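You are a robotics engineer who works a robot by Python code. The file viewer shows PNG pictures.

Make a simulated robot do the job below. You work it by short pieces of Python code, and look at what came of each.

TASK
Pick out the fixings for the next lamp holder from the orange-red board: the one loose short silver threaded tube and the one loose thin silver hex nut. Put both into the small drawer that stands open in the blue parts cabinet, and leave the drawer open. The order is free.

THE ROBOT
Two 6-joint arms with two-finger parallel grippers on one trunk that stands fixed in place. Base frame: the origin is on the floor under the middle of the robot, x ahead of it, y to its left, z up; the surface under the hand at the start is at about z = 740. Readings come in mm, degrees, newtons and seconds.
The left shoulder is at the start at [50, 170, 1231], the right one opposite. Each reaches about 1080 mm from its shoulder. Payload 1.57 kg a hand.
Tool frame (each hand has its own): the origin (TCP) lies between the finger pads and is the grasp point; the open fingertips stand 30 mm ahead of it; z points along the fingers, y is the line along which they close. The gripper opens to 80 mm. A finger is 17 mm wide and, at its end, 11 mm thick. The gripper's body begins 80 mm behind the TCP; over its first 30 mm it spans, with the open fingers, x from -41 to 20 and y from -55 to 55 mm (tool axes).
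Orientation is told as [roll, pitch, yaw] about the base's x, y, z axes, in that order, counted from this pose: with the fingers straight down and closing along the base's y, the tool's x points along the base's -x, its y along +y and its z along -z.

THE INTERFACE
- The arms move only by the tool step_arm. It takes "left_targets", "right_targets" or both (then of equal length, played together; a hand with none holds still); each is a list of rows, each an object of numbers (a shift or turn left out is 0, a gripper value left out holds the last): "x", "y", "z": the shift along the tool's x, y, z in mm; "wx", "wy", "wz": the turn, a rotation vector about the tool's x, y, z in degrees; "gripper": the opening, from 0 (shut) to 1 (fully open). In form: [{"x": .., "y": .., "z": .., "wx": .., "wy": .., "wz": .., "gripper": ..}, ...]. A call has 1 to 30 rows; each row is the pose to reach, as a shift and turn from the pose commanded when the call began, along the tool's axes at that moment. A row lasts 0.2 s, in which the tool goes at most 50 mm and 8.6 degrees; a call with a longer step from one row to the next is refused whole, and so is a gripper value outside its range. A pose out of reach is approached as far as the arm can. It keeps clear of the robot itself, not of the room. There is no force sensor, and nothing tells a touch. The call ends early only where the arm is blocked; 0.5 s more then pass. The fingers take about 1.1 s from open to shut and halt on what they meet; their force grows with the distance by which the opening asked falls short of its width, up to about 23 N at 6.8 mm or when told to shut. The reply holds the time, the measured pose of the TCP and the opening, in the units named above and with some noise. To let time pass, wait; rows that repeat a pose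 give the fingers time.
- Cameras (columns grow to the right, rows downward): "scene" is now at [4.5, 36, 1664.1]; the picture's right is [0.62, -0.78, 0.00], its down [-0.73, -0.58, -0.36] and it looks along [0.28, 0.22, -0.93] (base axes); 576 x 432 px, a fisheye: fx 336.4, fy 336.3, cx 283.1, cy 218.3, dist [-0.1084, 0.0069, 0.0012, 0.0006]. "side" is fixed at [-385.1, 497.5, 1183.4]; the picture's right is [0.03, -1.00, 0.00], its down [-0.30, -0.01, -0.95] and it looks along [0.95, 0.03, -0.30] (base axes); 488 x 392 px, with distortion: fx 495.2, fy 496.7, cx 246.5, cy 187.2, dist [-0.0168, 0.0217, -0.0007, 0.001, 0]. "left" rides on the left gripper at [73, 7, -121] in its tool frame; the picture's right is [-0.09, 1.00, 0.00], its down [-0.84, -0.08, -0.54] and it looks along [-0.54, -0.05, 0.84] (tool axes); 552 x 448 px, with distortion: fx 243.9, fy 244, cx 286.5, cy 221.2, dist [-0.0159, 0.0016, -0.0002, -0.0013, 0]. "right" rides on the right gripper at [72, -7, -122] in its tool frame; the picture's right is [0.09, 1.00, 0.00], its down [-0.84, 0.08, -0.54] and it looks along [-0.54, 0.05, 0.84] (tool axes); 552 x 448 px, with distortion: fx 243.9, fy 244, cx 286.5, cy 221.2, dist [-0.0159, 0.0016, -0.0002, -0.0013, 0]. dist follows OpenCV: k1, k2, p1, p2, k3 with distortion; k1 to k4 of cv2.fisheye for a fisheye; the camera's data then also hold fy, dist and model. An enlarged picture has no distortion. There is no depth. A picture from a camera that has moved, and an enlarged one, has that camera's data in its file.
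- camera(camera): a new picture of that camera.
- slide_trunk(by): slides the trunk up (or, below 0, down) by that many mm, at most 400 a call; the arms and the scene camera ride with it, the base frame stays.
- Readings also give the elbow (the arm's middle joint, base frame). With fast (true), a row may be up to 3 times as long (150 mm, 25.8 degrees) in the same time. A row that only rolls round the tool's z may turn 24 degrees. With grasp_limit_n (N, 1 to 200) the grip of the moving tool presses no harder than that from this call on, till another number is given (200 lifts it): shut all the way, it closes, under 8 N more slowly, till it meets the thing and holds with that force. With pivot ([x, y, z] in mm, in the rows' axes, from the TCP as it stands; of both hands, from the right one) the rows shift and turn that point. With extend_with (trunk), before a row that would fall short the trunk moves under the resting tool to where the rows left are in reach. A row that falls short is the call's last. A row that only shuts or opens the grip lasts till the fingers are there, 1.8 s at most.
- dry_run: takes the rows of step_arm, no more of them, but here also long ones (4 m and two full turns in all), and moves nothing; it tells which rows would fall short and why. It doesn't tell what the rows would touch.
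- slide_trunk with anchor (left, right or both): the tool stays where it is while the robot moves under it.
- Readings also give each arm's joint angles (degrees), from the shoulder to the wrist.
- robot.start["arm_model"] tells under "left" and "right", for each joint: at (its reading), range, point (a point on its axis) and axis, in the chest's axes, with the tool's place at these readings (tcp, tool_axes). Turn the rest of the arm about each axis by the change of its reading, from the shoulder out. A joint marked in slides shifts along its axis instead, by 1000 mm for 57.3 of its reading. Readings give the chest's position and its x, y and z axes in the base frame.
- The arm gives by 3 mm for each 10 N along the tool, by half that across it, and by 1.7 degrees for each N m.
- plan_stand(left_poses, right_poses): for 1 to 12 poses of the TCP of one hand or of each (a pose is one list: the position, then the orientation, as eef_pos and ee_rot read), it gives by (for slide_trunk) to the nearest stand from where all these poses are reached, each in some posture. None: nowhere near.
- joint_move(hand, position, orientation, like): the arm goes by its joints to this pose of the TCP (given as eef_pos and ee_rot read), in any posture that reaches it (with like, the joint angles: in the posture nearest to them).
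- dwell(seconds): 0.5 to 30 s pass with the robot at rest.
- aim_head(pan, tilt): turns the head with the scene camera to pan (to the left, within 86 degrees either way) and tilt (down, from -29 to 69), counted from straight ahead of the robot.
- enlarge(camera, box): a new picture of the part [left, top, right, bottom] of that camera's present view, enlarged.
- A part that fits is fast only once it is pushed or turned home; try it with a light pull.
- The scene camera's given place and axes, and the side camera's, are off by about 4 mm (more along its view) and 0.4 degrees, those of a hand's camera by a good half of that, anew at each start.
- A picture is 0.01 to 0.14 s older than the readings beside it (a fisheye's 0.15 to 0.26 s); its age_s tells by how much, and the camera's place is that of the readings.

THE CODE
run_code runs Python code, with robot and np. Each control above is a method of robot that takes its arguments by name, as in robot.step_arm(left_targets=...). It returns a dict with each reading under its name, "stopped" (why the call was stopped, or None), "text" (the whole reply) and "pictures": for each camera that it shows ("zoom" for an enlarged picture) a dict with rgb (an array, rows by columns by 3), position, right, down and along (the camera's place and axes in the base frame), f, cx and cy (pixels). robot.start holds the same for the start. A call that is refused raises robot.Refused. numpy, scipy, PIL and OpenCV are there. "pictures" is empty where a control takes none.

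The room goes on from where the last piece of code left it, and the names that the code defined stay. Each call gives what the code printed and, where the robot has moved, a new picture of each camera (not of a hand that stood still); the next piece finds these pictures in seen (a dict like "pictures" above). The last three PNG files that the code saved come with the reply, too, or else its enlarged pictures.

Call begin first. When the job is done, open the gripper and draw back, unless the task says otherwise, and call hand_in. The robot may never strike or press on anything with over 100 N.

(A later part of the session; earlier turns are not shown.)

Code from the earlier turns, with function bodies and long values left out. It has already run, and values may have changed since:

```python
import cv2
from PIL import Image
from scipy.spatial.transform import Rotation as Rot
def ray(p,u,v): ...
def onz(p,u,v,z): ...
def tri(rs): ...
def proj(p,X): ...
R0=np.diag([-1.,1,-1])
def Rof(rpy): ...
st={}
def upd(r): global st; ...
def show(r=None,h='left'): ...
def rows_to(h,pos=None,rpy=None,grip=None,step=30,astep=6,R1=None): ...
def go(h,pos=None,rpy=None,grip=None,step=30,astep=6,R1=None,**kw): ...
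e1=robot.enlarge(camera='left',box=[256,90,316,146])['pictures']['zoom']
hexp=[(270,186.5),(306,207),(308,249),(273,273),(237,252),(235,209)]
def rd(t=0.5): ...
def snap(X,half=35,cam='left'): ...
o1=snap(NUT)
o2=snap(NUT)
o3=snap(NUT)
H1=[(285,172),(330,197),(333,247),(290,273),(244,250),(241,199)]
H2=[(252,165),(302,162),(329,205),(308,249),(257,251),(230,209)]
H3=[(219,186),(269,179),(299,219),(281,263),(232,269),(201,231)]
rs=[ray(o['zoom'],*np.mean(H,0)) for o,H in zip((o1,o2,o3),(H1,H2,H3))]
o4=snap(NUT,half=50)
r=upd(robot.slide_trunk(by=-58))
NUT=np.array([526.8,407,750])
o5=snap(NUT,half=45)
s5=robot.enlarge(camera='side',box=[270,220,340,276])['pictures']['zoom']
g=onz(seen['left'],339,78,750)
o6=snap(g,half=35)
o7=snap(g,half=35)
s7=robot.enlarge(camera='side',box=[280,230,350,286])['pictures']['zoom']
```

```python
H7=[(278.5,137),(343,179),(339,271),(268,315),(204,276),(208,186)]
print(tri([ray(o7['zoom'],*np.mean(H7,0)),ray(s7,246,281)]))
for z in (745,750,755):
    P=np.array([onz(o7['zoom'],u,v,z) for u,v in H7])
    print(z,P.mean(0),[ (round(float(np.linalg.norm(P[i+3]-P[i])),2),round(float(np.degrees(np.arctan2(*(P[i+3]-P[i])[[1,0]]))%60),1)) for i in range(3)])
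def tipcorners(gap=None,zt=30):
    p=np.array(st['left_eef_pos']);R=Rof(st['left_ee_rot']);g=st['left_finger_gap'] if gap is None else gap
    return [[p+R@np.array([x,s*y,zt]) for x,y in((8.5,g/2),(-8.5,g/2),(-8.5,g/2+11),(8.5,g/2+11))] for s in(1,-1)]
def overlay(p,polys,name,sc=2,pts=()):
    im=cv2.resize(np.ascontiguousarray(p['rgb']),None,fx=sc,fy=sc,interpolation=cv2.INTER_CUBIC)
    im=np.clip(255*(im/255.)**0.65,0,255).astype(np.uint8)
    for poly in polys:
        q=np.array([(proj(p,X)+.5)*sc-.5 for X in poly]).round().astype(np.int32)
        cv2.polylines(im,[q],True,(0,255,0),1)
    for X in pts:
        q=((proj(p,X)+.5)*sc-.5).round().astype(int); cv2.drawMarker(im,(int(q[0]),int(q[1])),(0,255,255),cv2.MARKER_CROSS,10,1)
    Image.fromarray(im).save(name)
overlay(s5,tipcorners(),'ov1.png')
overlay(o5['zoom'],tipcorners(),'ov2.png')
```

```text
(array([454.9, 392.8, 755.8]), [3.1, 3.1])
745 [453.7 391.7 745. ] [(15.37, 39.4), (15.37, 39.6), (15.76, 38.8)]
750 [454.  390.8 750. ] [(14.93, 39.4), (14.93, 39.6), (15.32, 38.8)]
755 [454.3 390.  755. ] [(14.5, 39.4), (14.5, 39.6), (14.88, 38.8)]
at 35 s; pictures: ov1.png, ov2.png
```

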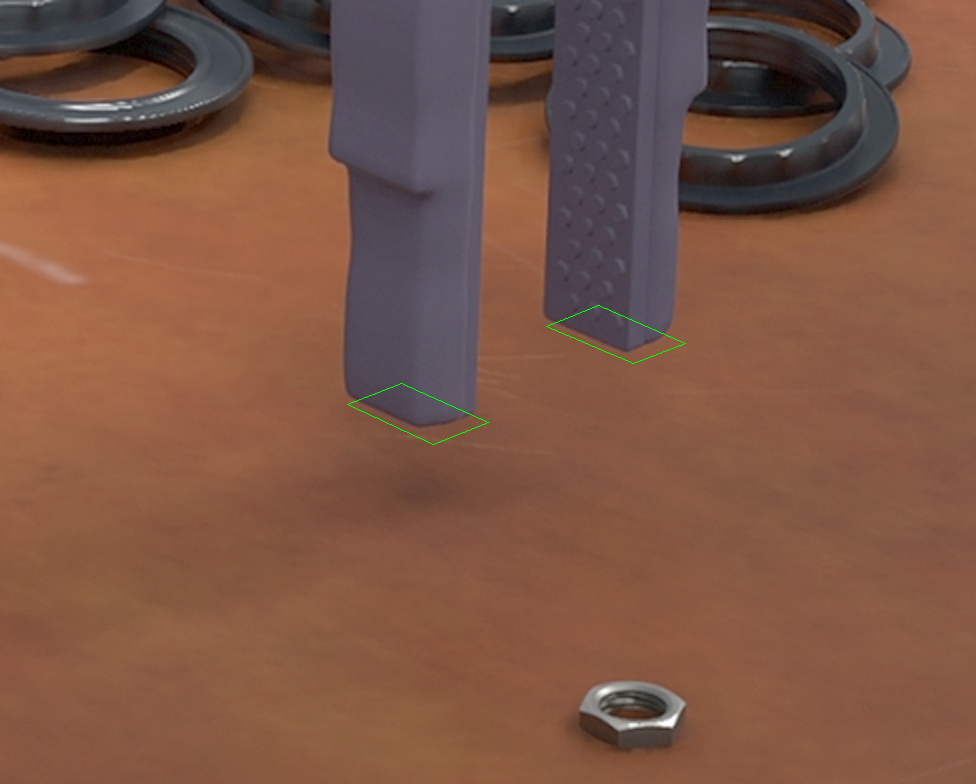

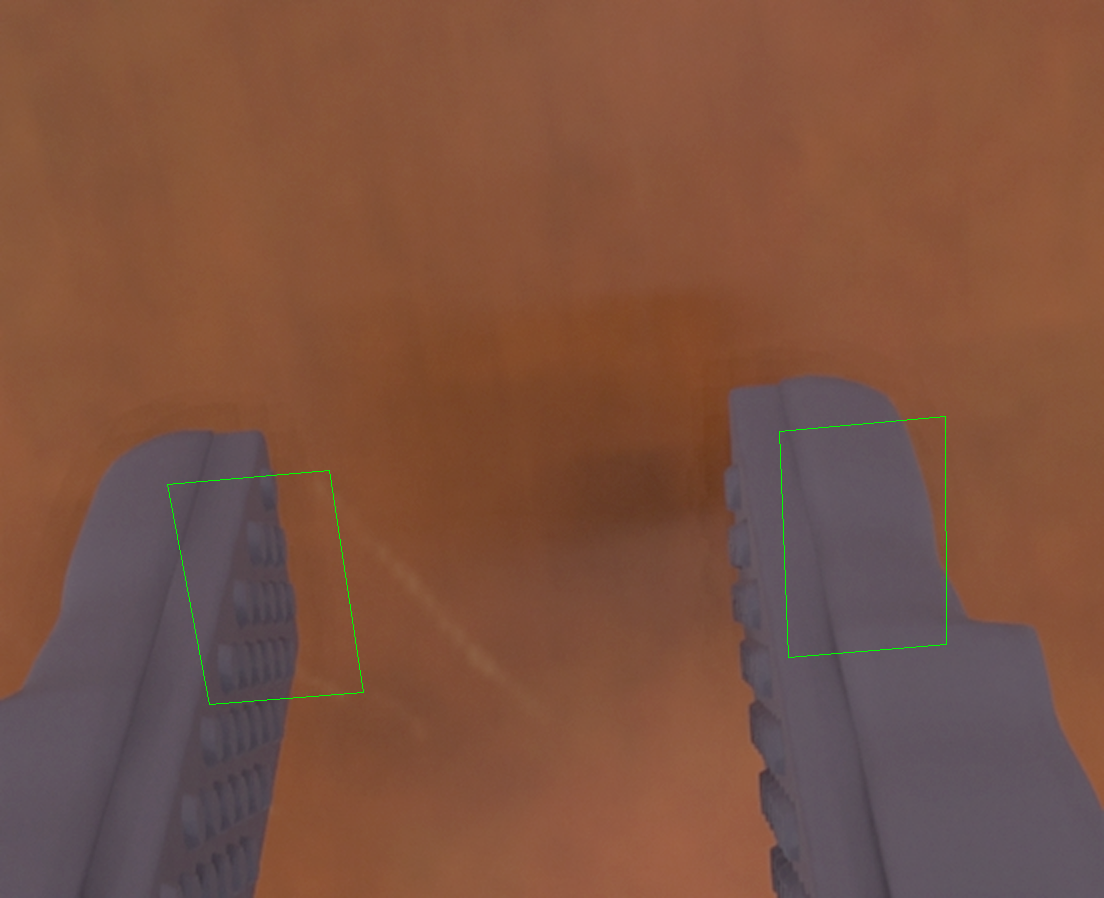

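```python
def tipray(p,u,v):
    "ray corrected by the offset seen at the fingertips"
    o,d=ray(p,u,v);R=Rof(st['left_ee_rot'])
    return o+R@np.array([-3.0,3.8,0]),d
r=go('left',[453.7,395.3,800],[0,0,39.5],step=12)
NUT=np.array([453.7,395,753])
o8=snap(NUT,half=45);show()
s8=robot.enlarge(camera='side',box=[280,230,350,286])['pictures']['zoom']
overlay(s8,tipcorners(),'ov1.png',pts=[NUT])
overlay(o8['zoom'],tipcorners(),'ov2.png',pts=[NUT])
```

```text
t 35.9 stopped None | left [476.7 395.4 802.9] [-0.1 -0.1 40.5] gap 30.1 j [ 28.    0.    2.7   2.    0.1 -89.9  12.4] chest z 1022.4
t 36.4 stopped None | left [477.1 395.6 802.9] [-0.1  0.  40.5] gap 30.1 j [ 28.    0.    2.7   2.    0.1 -89.9  12.5] chest z 1022.4
at 36 s; pictures: scene, left, side, ov1.png, ov2.png
```

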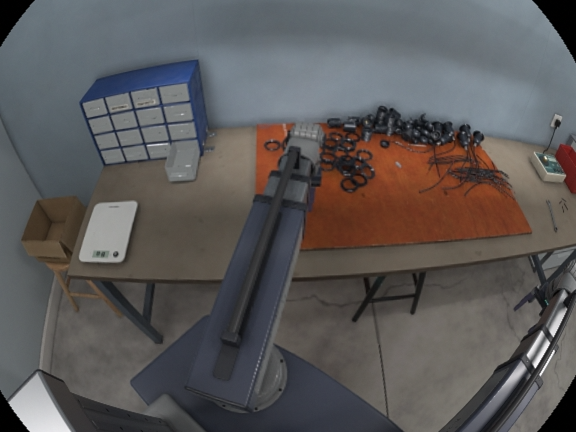

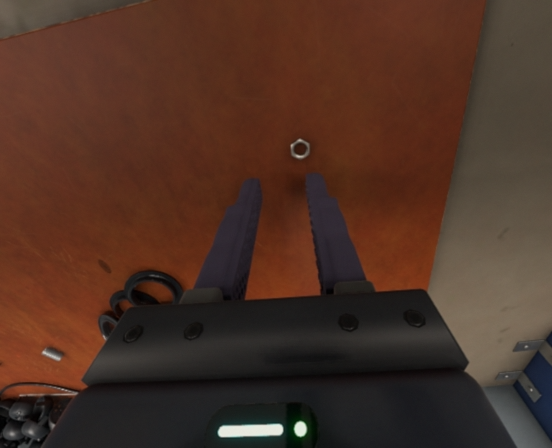

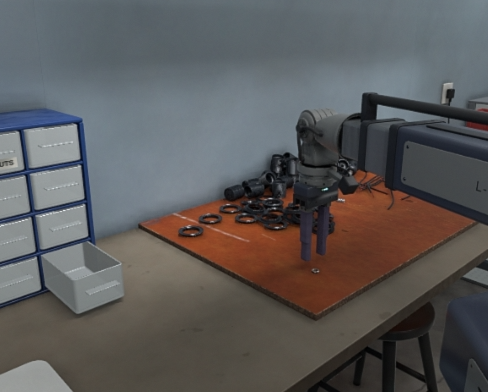

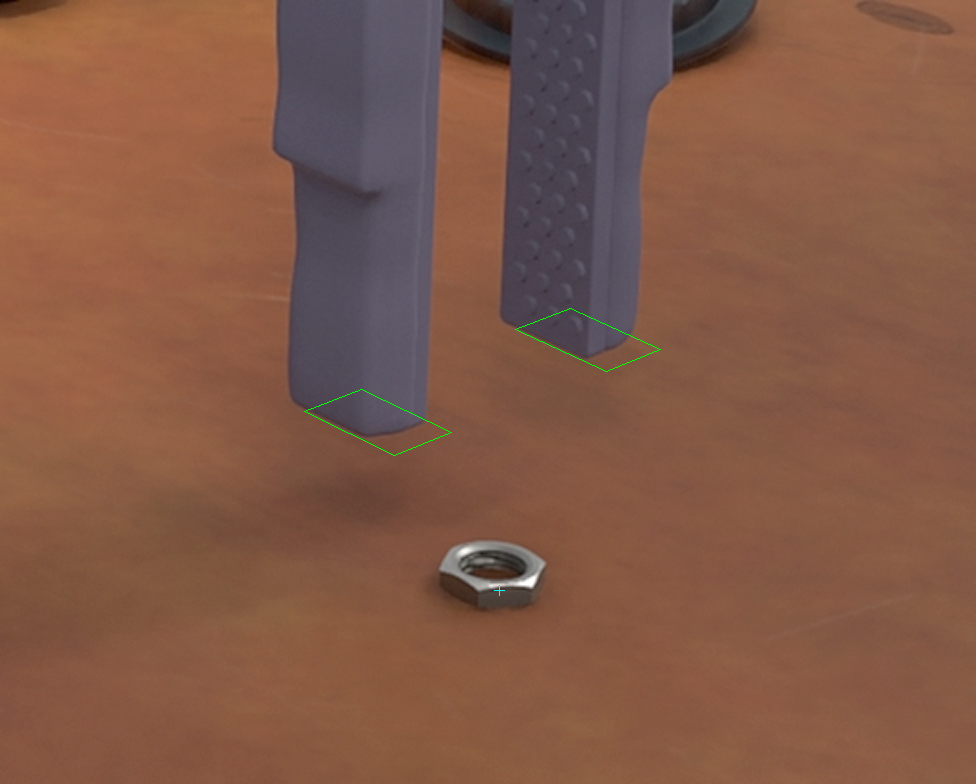

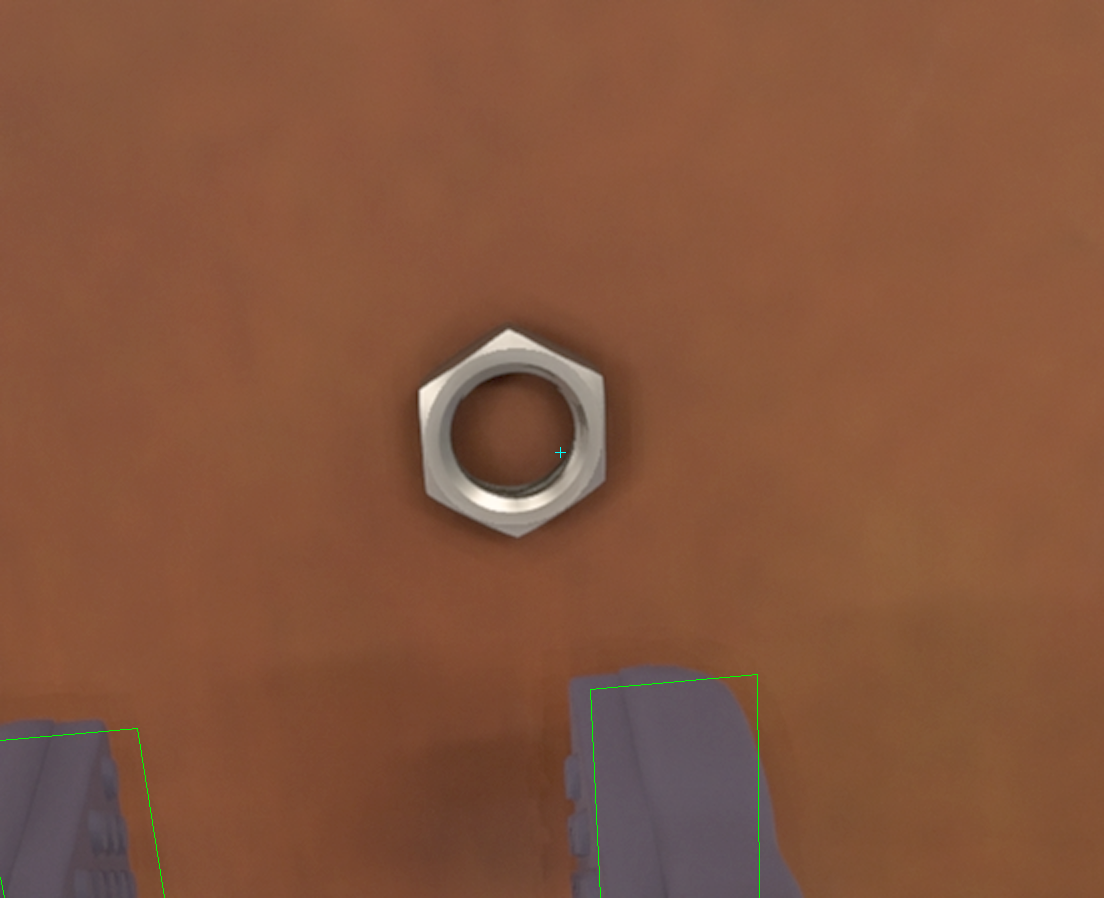

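```python
print([l for l in r['text'].split('\n') if 'reach' in l or 'short' in l])
def go(h,pos=None,rpy=None,grip=None,step=30,astep=6,R1=None,**kw):
    rows=rows_to(h,pos,rpy,grip,step,astep,R1)
    r=upd(robot.step_arm(**{h+'_targets':rows},**kw)); show(r,h)
    m=[l for l in r['text'].split('\n') if 'reach' in l or 'short' in l or 'block' in l]
    if m: print('   ',len(rows),'rows;',m)
    r['short']=bool(m)
    return r
# nominal mount from the start data
p_=robot.start['pictures']['left']
Cm=np.array([[-0.0928,0.9957,0.0],[-0.8365,-0.0775,-0.5423],[-0.54,-0.051,0.8402]]).T
U,_,Vt=np.linalg.svd(Cm);Cm=U@Vt
cm=np.array([73,7,-121.])
def toolof(p):
    C=np.array([p['right'],p['down'],p['along']]).T
    R=C@Cm.T
    return p['position']-R@cm,R
for o in (o1,o2,o3,o4,o5,o6,o7,o8):
    print(o['pos'],toolof(o['full'])[0],toolof(o['zoom'])[0],Rot.from_matrix(toolof(o['zoom'])[1]@R0).as_euler('xyz',degrees=True),o['rot'])
r=go('left',[453.7,395.3,802],[0,0,39.5],step=6)
```

```text
["left hand out of reach, approached as far as the arm can: row 5 (row 5: the arm can't take that pose from this posture; short by 13.0 mm and 0.0 degrees)"]
[531.3 409.1 859.5] [531.1 410.1 859.8] [531.1 410.1 859.8] [ 0.4  0.1 45.1] [ 0.3  0.1 45. ]
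[525.6 404.7 859.9] [526.3 404.2 859.4] [526.3 404.2 859.4] [  0.5  -0.1 -44.7] [  0.5  -0.2 -44.8]
[527.3 405.5 859.1] [527.4 405.9 859.2] [527.4 405.9 859.2] [  0.5  -0.1 129.9] [  0.5  -0.2 129.9]
[525.1 405.  858.7] [525.4 404.6 859.8] [525.4 404.6 859.8] [-0.4  0.  42. ] [-0.3 -0.1 41.8]
[524.7 406.  802.7] [525.9 404.3 802.6] [525.9 404.3 802.6] [-0.4 -0.5 41.9] [-0.5 -0.3 41.9]
[524.7 406.  802.7] [525.9 404.3 802.6] [525.9 404.3 802.6] [-0.4 -0.5 41.9] [-0.5 -0.3 41.9]
[524.7 406.  802.7] [525.9 404.3 802.6] [525.9 404.3 802.6] [-0.4 -0.5 41.9] [-0.5 -0.3 41.9]
[477.1 395.6 802.9] [479.1 397.1 802.2] [479.1 397.1 802.2] [-0.1 -0.  40.5] [-0.1  0.  40.5]
t 37.6 stopped None | left [454.6 397.8 802.8] [ 0.4  0.1 39.5] gap 30.1 j [ 29.2   0.    2.2   1.5  -0.4 -90.1  10.3] chest z 1022.4
at 38 s; pictures: scene, left, side
```

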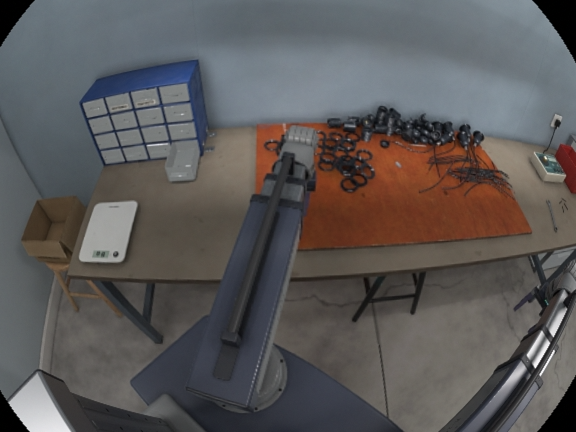

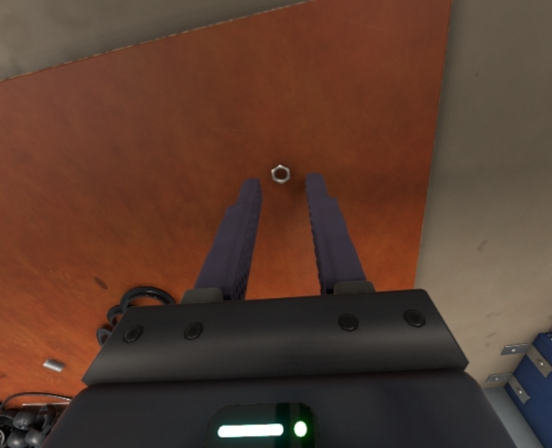

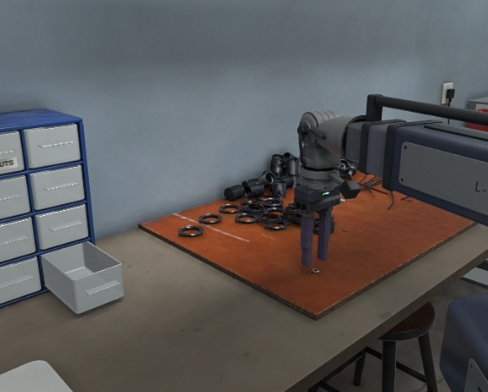

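```python
def tray(p,u,v):
    o,d=ray(p,u,v);tp,R=toolof(p)
    return R.T@(o-tp),R.T@d
def tpt(p,u,v,zt):
    o,d=tray(p,u,v);return o+d*(zt-o[2])/d[2]
# inner front corners of the fingertips as seen
print(tpt(o5['zoom'],131,215.5,30),tpt(o5['zoom'],365,194.5,30))
print(tpt(o8['zoom'],52,361,30),tpt(o8['zoom'],285,339.5,30))
o9=snap(NUT,half=45);show()
s9=robot.enlarge(camera='side',box=[280,230,350,286])['pictures']['zoom']
overlay(s9,tipcorners(),'ov1.png',pts=[NUT])
overlay(o9['zoom'],[],'ov2.png')
```

```text
[ 11.4 -17.1  30. ] [11.5 14.  30. ]
[ 11.3 -17.   30. ] [11.5 14.  30. ]
t 38.1 stopped None | left [454.8 397.8 802.8] [ 0.4  0.1 39.5] gap 30.1 j [ 29.1   0.    2.2   1.5  -0.4 -90.1  10.4] chest z 1022.4
at 38 s; pictures: scene, side, ov1.png, ov2.png
```

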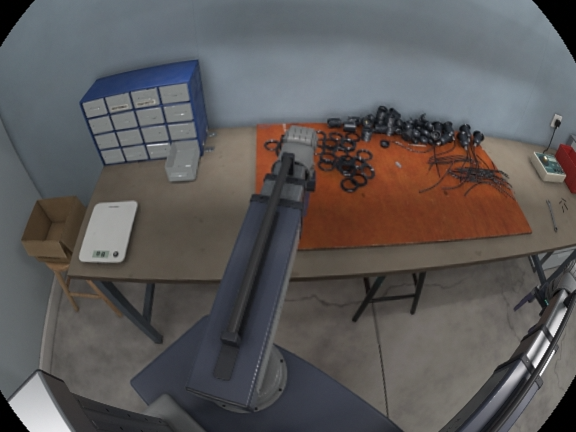

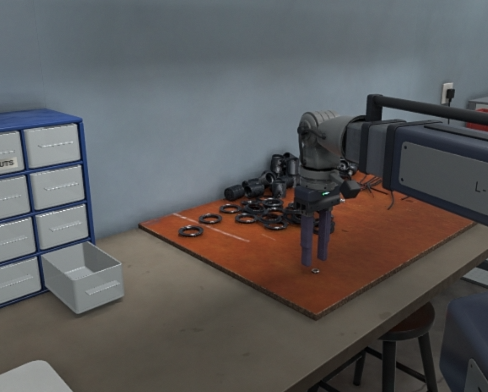

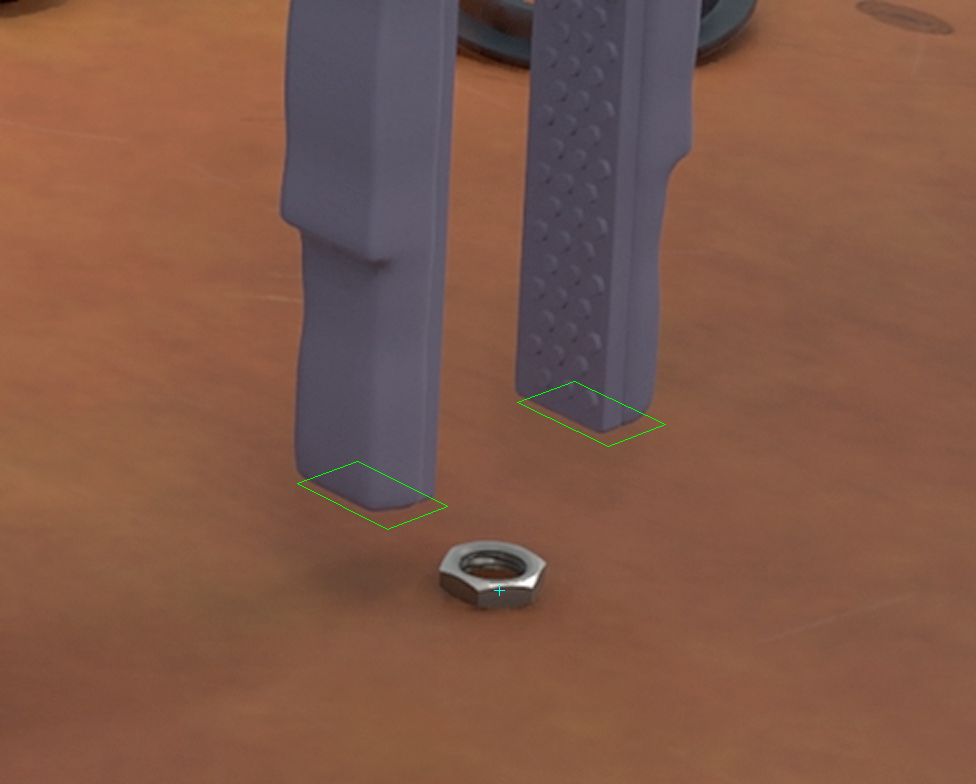

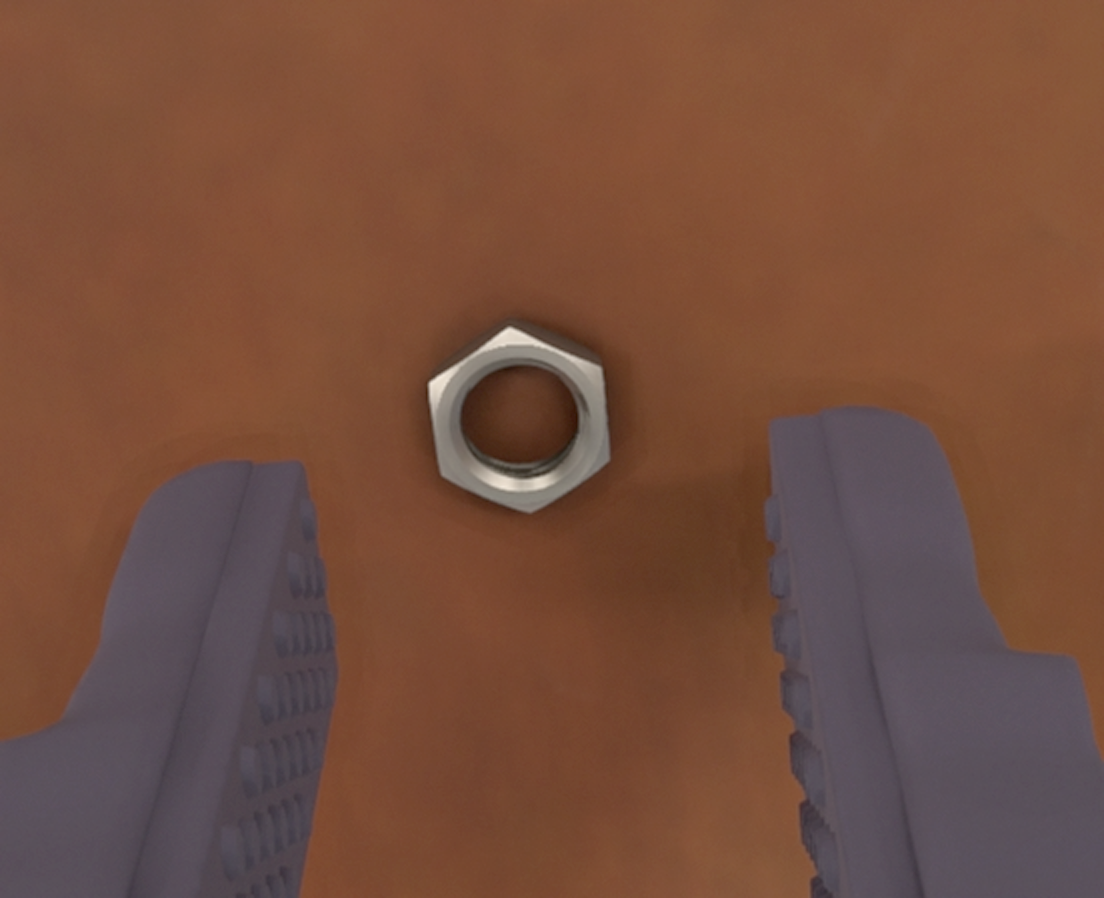

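```python
OFF=np.array([3.0,-1.5,0])
H9=np.array([(510,326),(601,366),(610,459),(531,513),(441,475),(429,382)])/2
tp=np.array(st['left_eef_pos']);R=Rof(st['left_ee_rot'])
mid=proj(s9,tp+R@np.array([0,0,30]))*2
for zt in (44,46,48,50,52):
    P=np.array([tpt(o9['zoom'],u,v,zt) for u,v in H9])-OFF
    c=P.mean(0)
    print(zt,c,'side px rel. to tip centre',proj(s9,tp+R@c)*2-mid,[ (round(float(np.linalg.norm(P[i+3]-P[i])),2),round(float(np.degrees(np.arctan2(*(P[i+3]-P[i])[[1,0]]))%60),1)) for i in range(3)])
print(mid,[proj(s9,X)*2 for f in tipcorners() for X in f])
```

```text
44 [ 4.3 -1.7 44. ] side px rel. to tip centre [ 27.4 103.1] [(14.28, 60.0), (14.26, 59.8), (14.19, 59.7)]
46 [ 3.5 -1.8 46. ] side px rel. to tip centre [ 23.1 114.2] [(14.45, 60.0), (14.43, 59.8), (14.36, 59.7)]
48 [ 2.7 -2.  48. ] side px rel. to tip centre [ 18.8 125.3] [(14.62, 60.0), (14.6, 59.8), (14.54, 59.7)]
50 [ 1.9 -2.1 50. ] side px rel. to tip centre [ 14.5 136.3] [(14.8, 60.0), (14.78, 59.8), (14.71, 59.7)]
52 [ 1.1 -2.2 52. ] side px rel. to tip centre [ 10.2 147.3] [(14.97, 60.0), (14.95, 59.8), (14.88, 59.7)]
[482.  452.8] [array([446.8, 506. ]), array([356.1, 460.4]), array([296.1, 482.6]), array([386.6, 528.8]), array([607.3, 445.2]), array([516.1, 401.3]), array([573.1, 380.3]), array([664.4, 423.6])]
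at 38 s; pictures: none, as the robot has not moved
```

```python
def rel(h='left',n=2,**k):
    rows=[{a:(b*(i+1)/n if a!='gripper' else b) for a,b in k.items()} for i in range(n)]
    r=upd(robot.step_arm(**{h+'_targets':rows}));show(r,h)
    m=[l for l in r['text'].split('\n') if 'reach' in l or 'short' in l or 'block' in l]
    if m: print('   ',m)
    return r
def look(X=None,box=[280,230,350,286]):
    o=snap(np.array(st['left_eef_pos'])+Rof(st['left_ee_rot'])@np.array([3,-1.5,30]) if X is None else X,half=42);show()
    s=robot.enlarge(camera='side',box=box)['pictures']['zoom']
    overlay(s,[],'ov1.png');overlay(o['zoom'],[],'ov2.png')
    return o,s
rel(x=2.5,y=-2)
r=upd(robot.slide_trunk(by=-13));show(r)
o10,s10=look()
```

```text
t 38.9 stopped None | left [454.5 394.4 802.5] [ 0.4  0.1 39.5] gap 30.1 j [ 28.9   0.    2.1   1.4  -0.4 -90.1  10.6] chest z 1022.4
t 39.5 stopped None | left [453.1 394.7 787.5] [ 0.4  0.1 39.5] gap 30.1 j [ 28.9   0.    2.2   1.4  -0.4 -90.1  10.6] chest z 1009.7
t 40.0 stopped None | left [453.9 395.1 789.4] [ 0.4  0.1 39.5] gap 30.1 j [ 28.9   0.    2.2   1.4  -0.4 -90.1  10.6] chest z 1010.2
at 40 s; pictures: scene, right, left, side, ov1.png, ov2.png
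```

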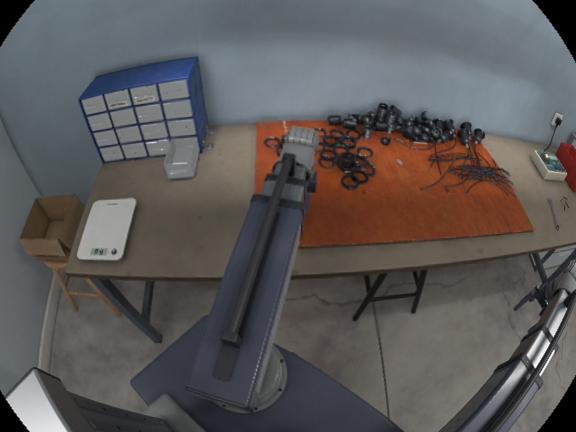

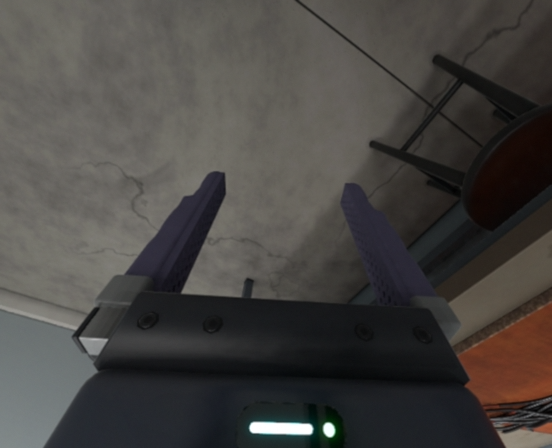

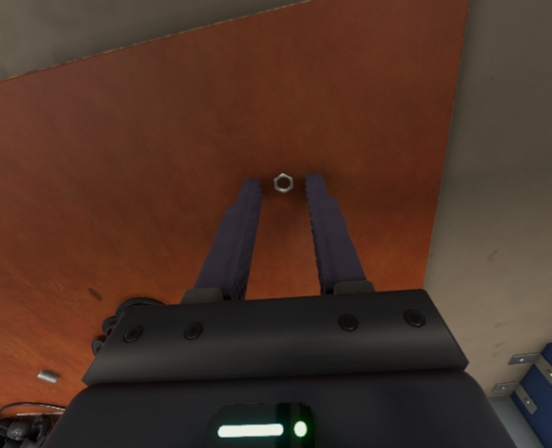

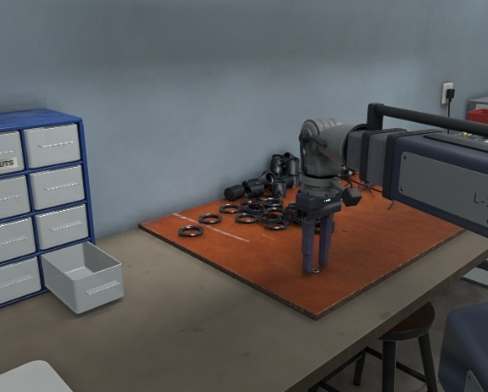

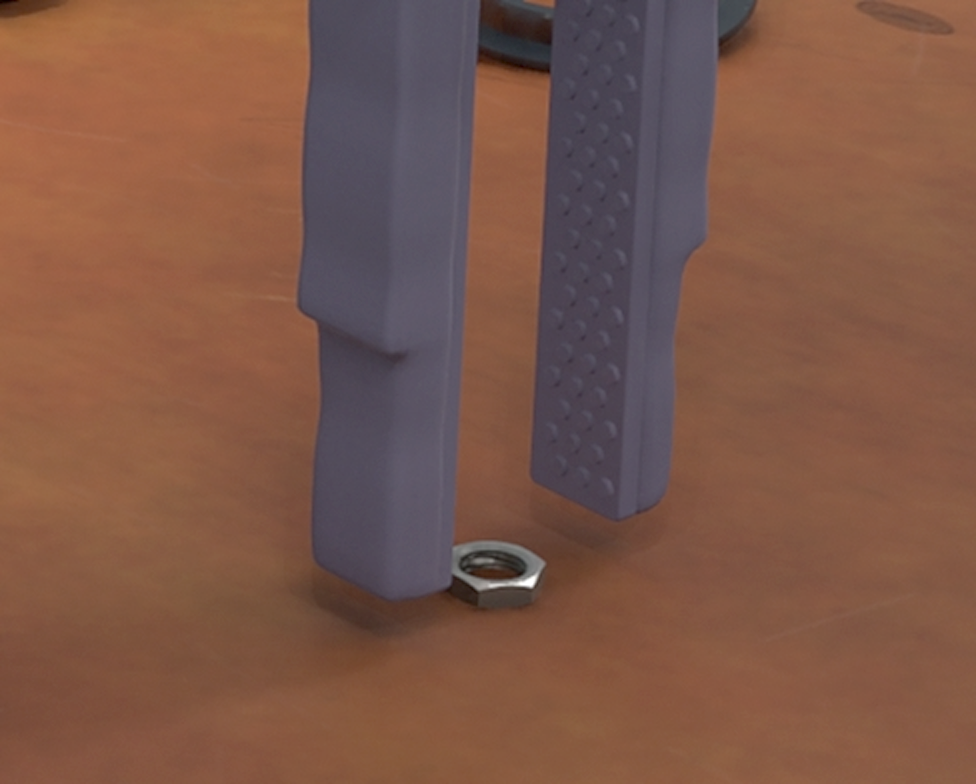

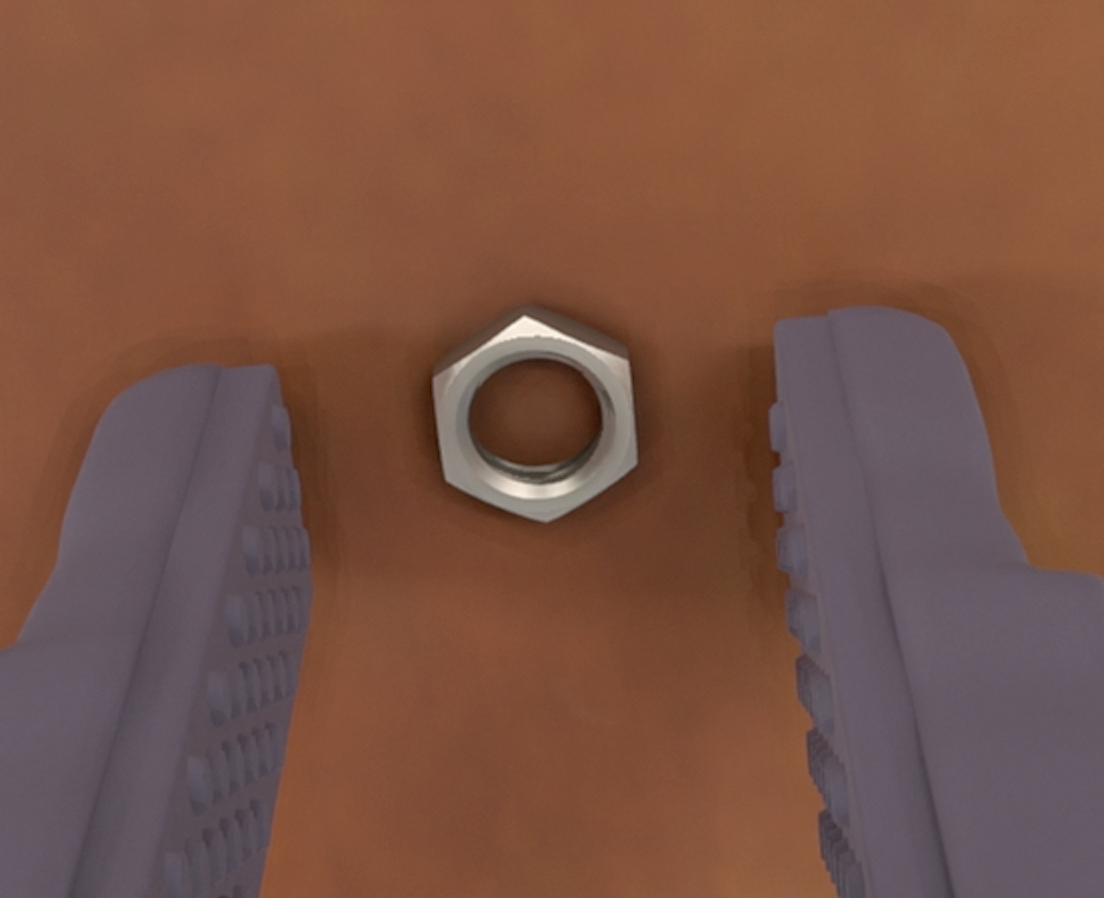

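```python
r=upd(robot.slide_trunk(by=-6));show(r)
o11,s11=look()
```

```text
t 40.6 stopped None | left [454.2 395.  782.1] [ 0.4  0.1 39.5] gap 30.1 j [ 28.9   0.    2.2   1.4  -0.4 -90.1  10.6] chest z 1002.8
t 41.1 stopped None | left [454.2 395.  782.6] [ 0.4  0.1 39.5] gap 30.1 j [ 28.9   0.    2.2   1.4  -0.4 -90.1  10.6] chest z 1003.2
at 41 s; pictures: scene, right, left, side, ov1.png, ov2.png
```

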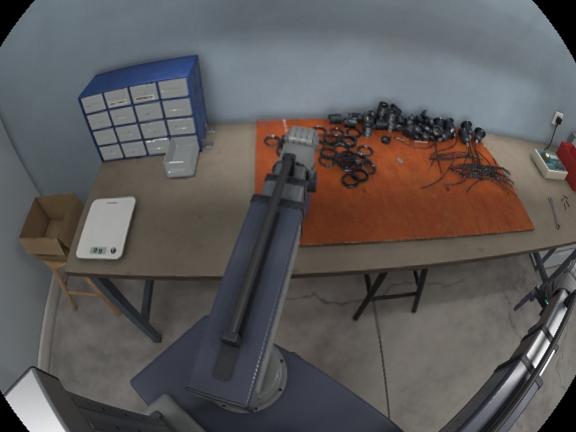

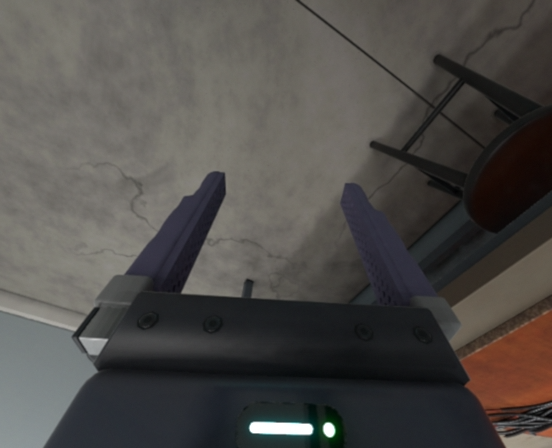

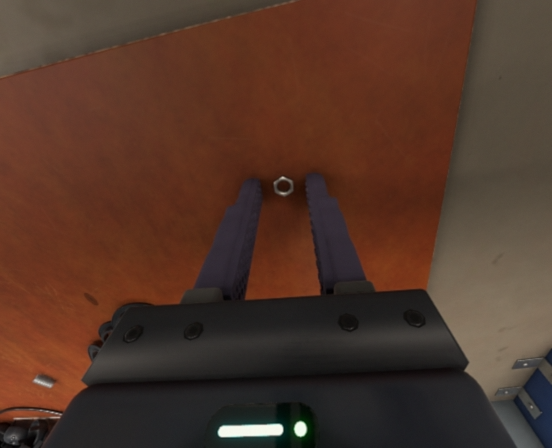

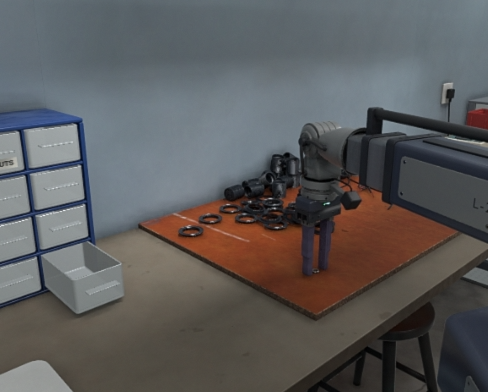

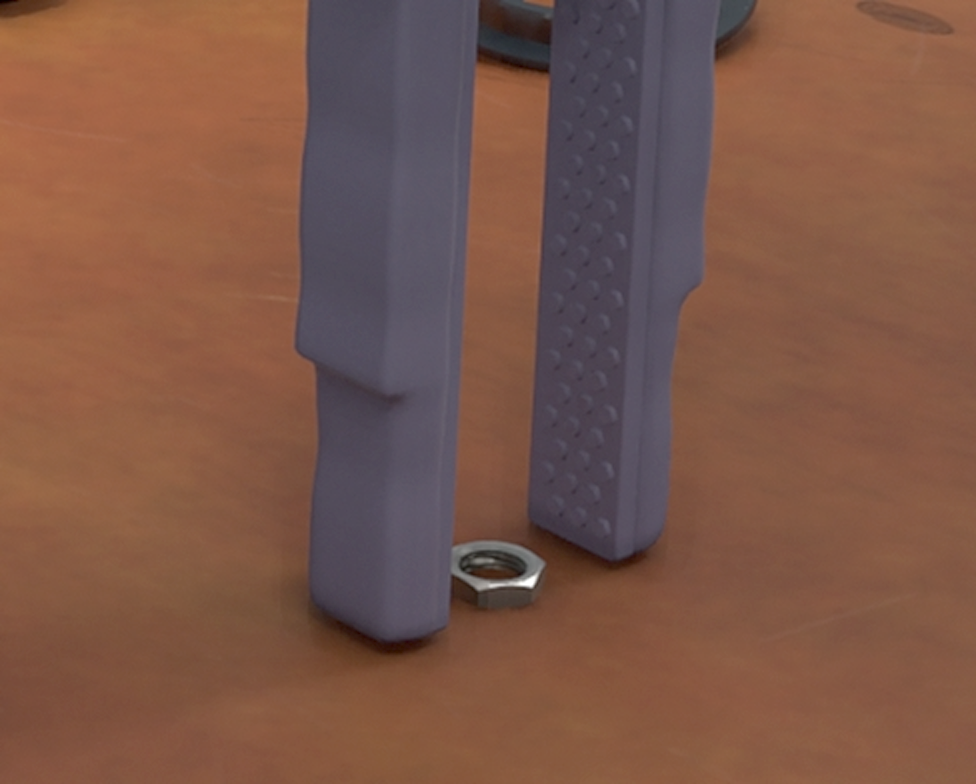

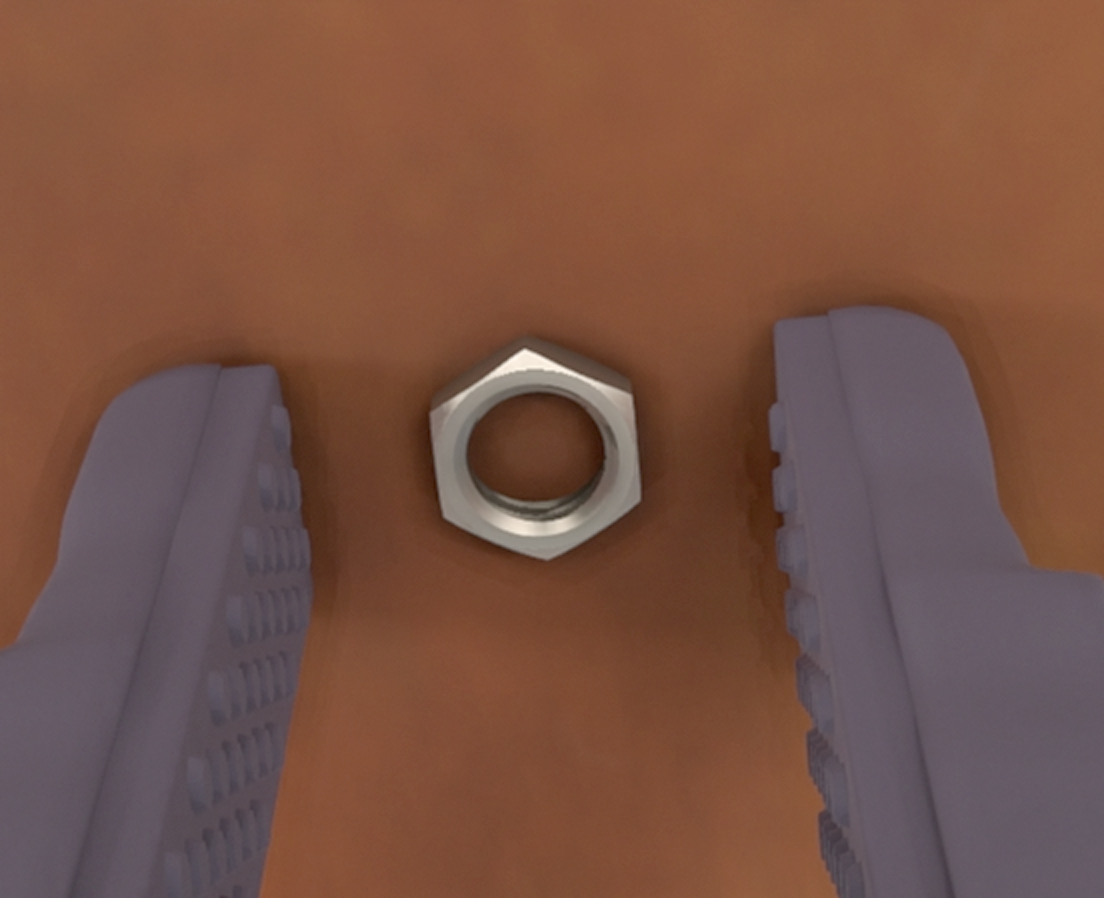

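```python
r=upd(robot.slide_trunk(by=-0.7));show(r)
r=upd(robot.step_arm(left_targets=[{'gripper':0.0}],grasp_limit_n=12));show(r)
rd(1.0)
o12,s12=look()
```

```text
t 41.6 stopped None | left [454.3 395.1 781.6] [ 0.4  0.1 39.5] gap 30.1 j [ 28.9   0.    2.2   1.4  -0.4 -90.1  10.7] chest z 1002.3
t 43.0 stopped None | left [453.7 395.1 781.8] [ 0.4  0.2 39.5] gap 12.2 j [ 28.9   0.    2.2   1.4  -0.4 -90.1  10.6] chest z 1002.4
t 44.6 stopped None | left [453.6 395.1 782.5] [ 0.4  0.2 39.5] gap 12.2 j [ 28.9   0.    2.2   1.4  -0.4 -90.1  10.6] chest z 1002.4
at 45 s; pictures: scene, left, side, ov1.png, ov2.png
```

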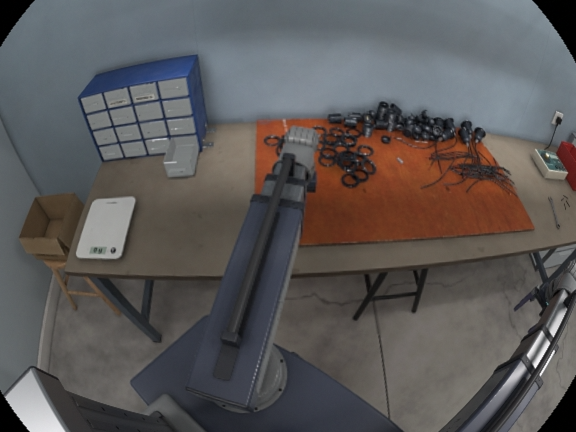

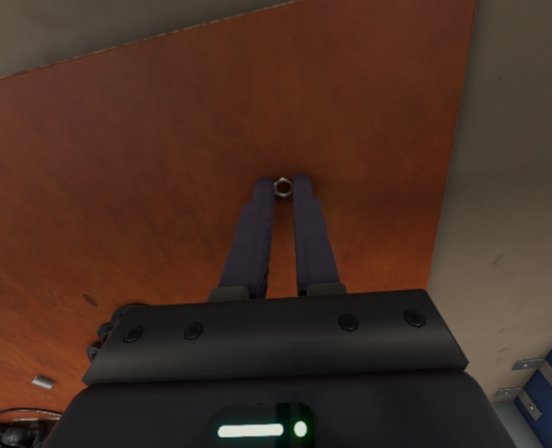

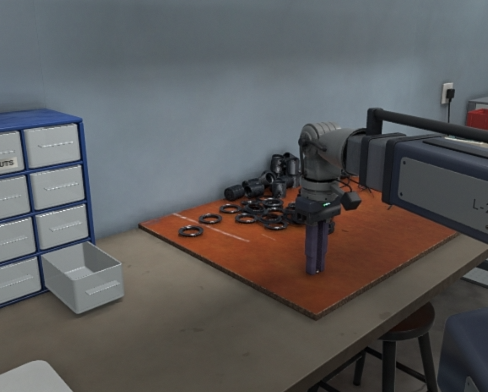

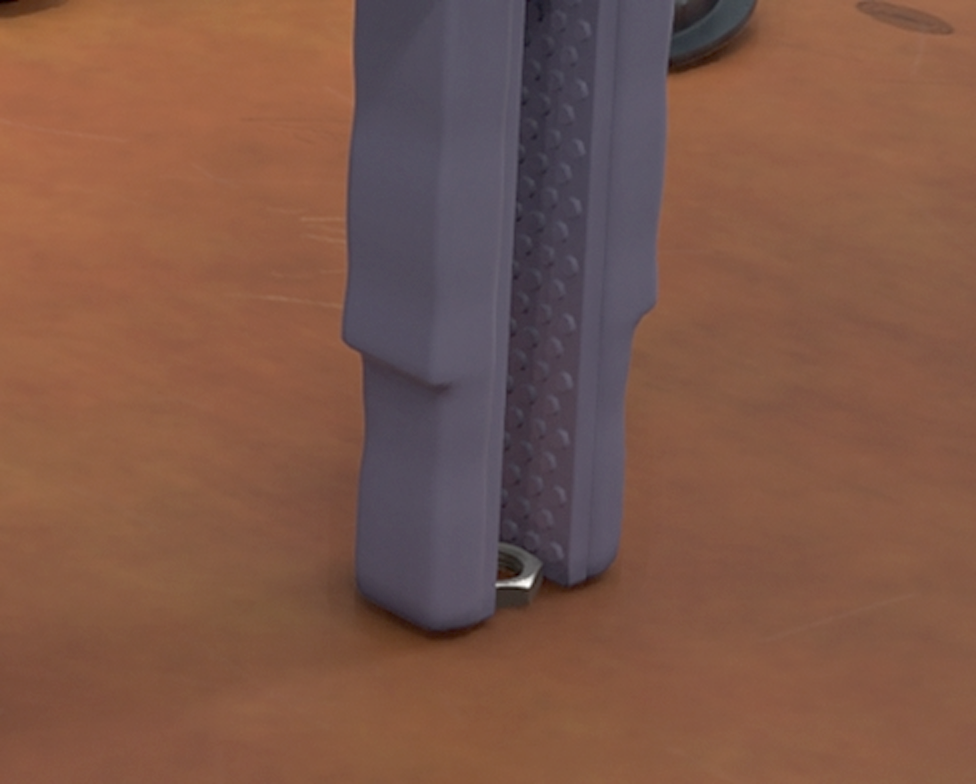

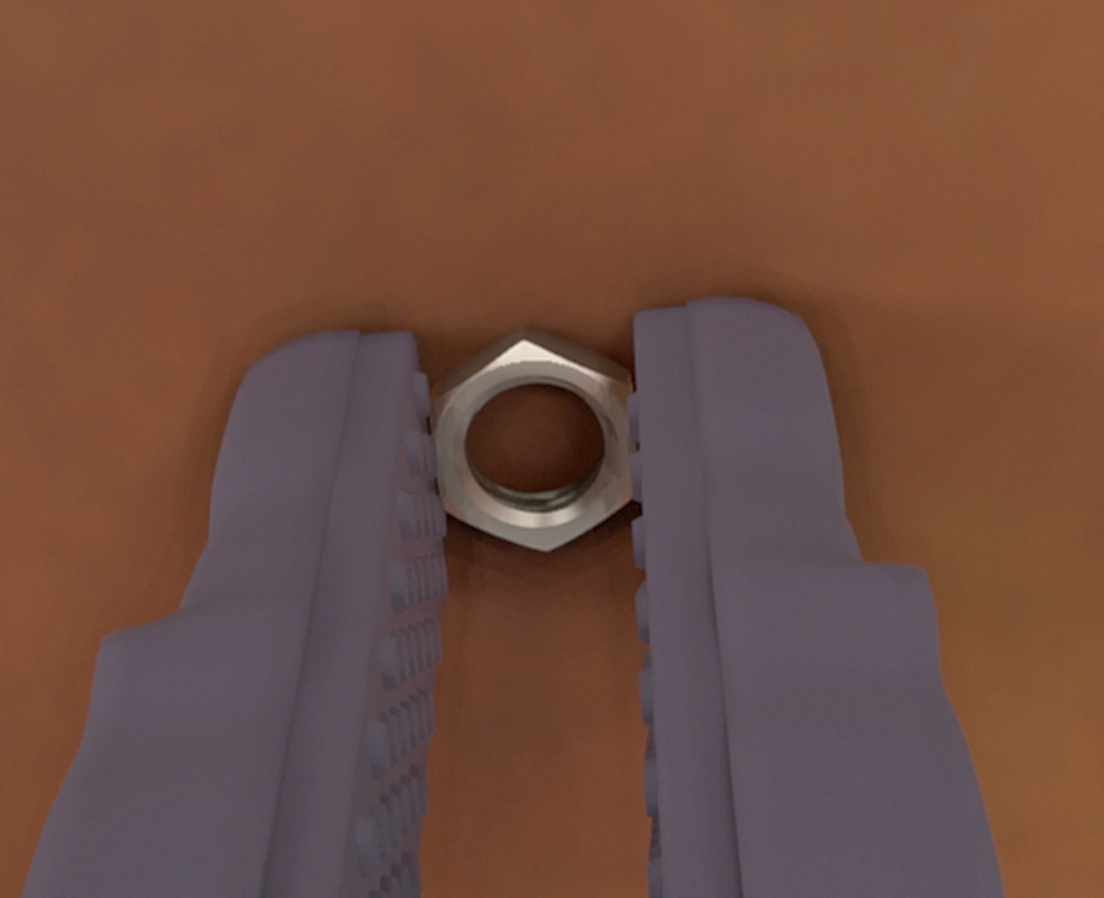

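```python
r=upd(robot.slide_trunk(by=15));show(r)
rd(1.0)
o13,s13=look()
```

```text
t 45.3 stopped None | left [453.6 395.8 797.7] [ 0.4  0.2 39.5] gap 12.2 j [ 28.9   0.    2.2   1.4  -0.4 -90.1  10.6] chest z 1017.6
t 46.8 stopped None | left [453.7 395.7 797.2] [ 0.4  0.2 39.5] gap 12.2 j [ 28.9   0.    2.2   1.4  -0.4 -90.1  10.6] chest z 1017.1
at 47 s; pictures: scene, right, left, side, ov1.png, ov2.png
```

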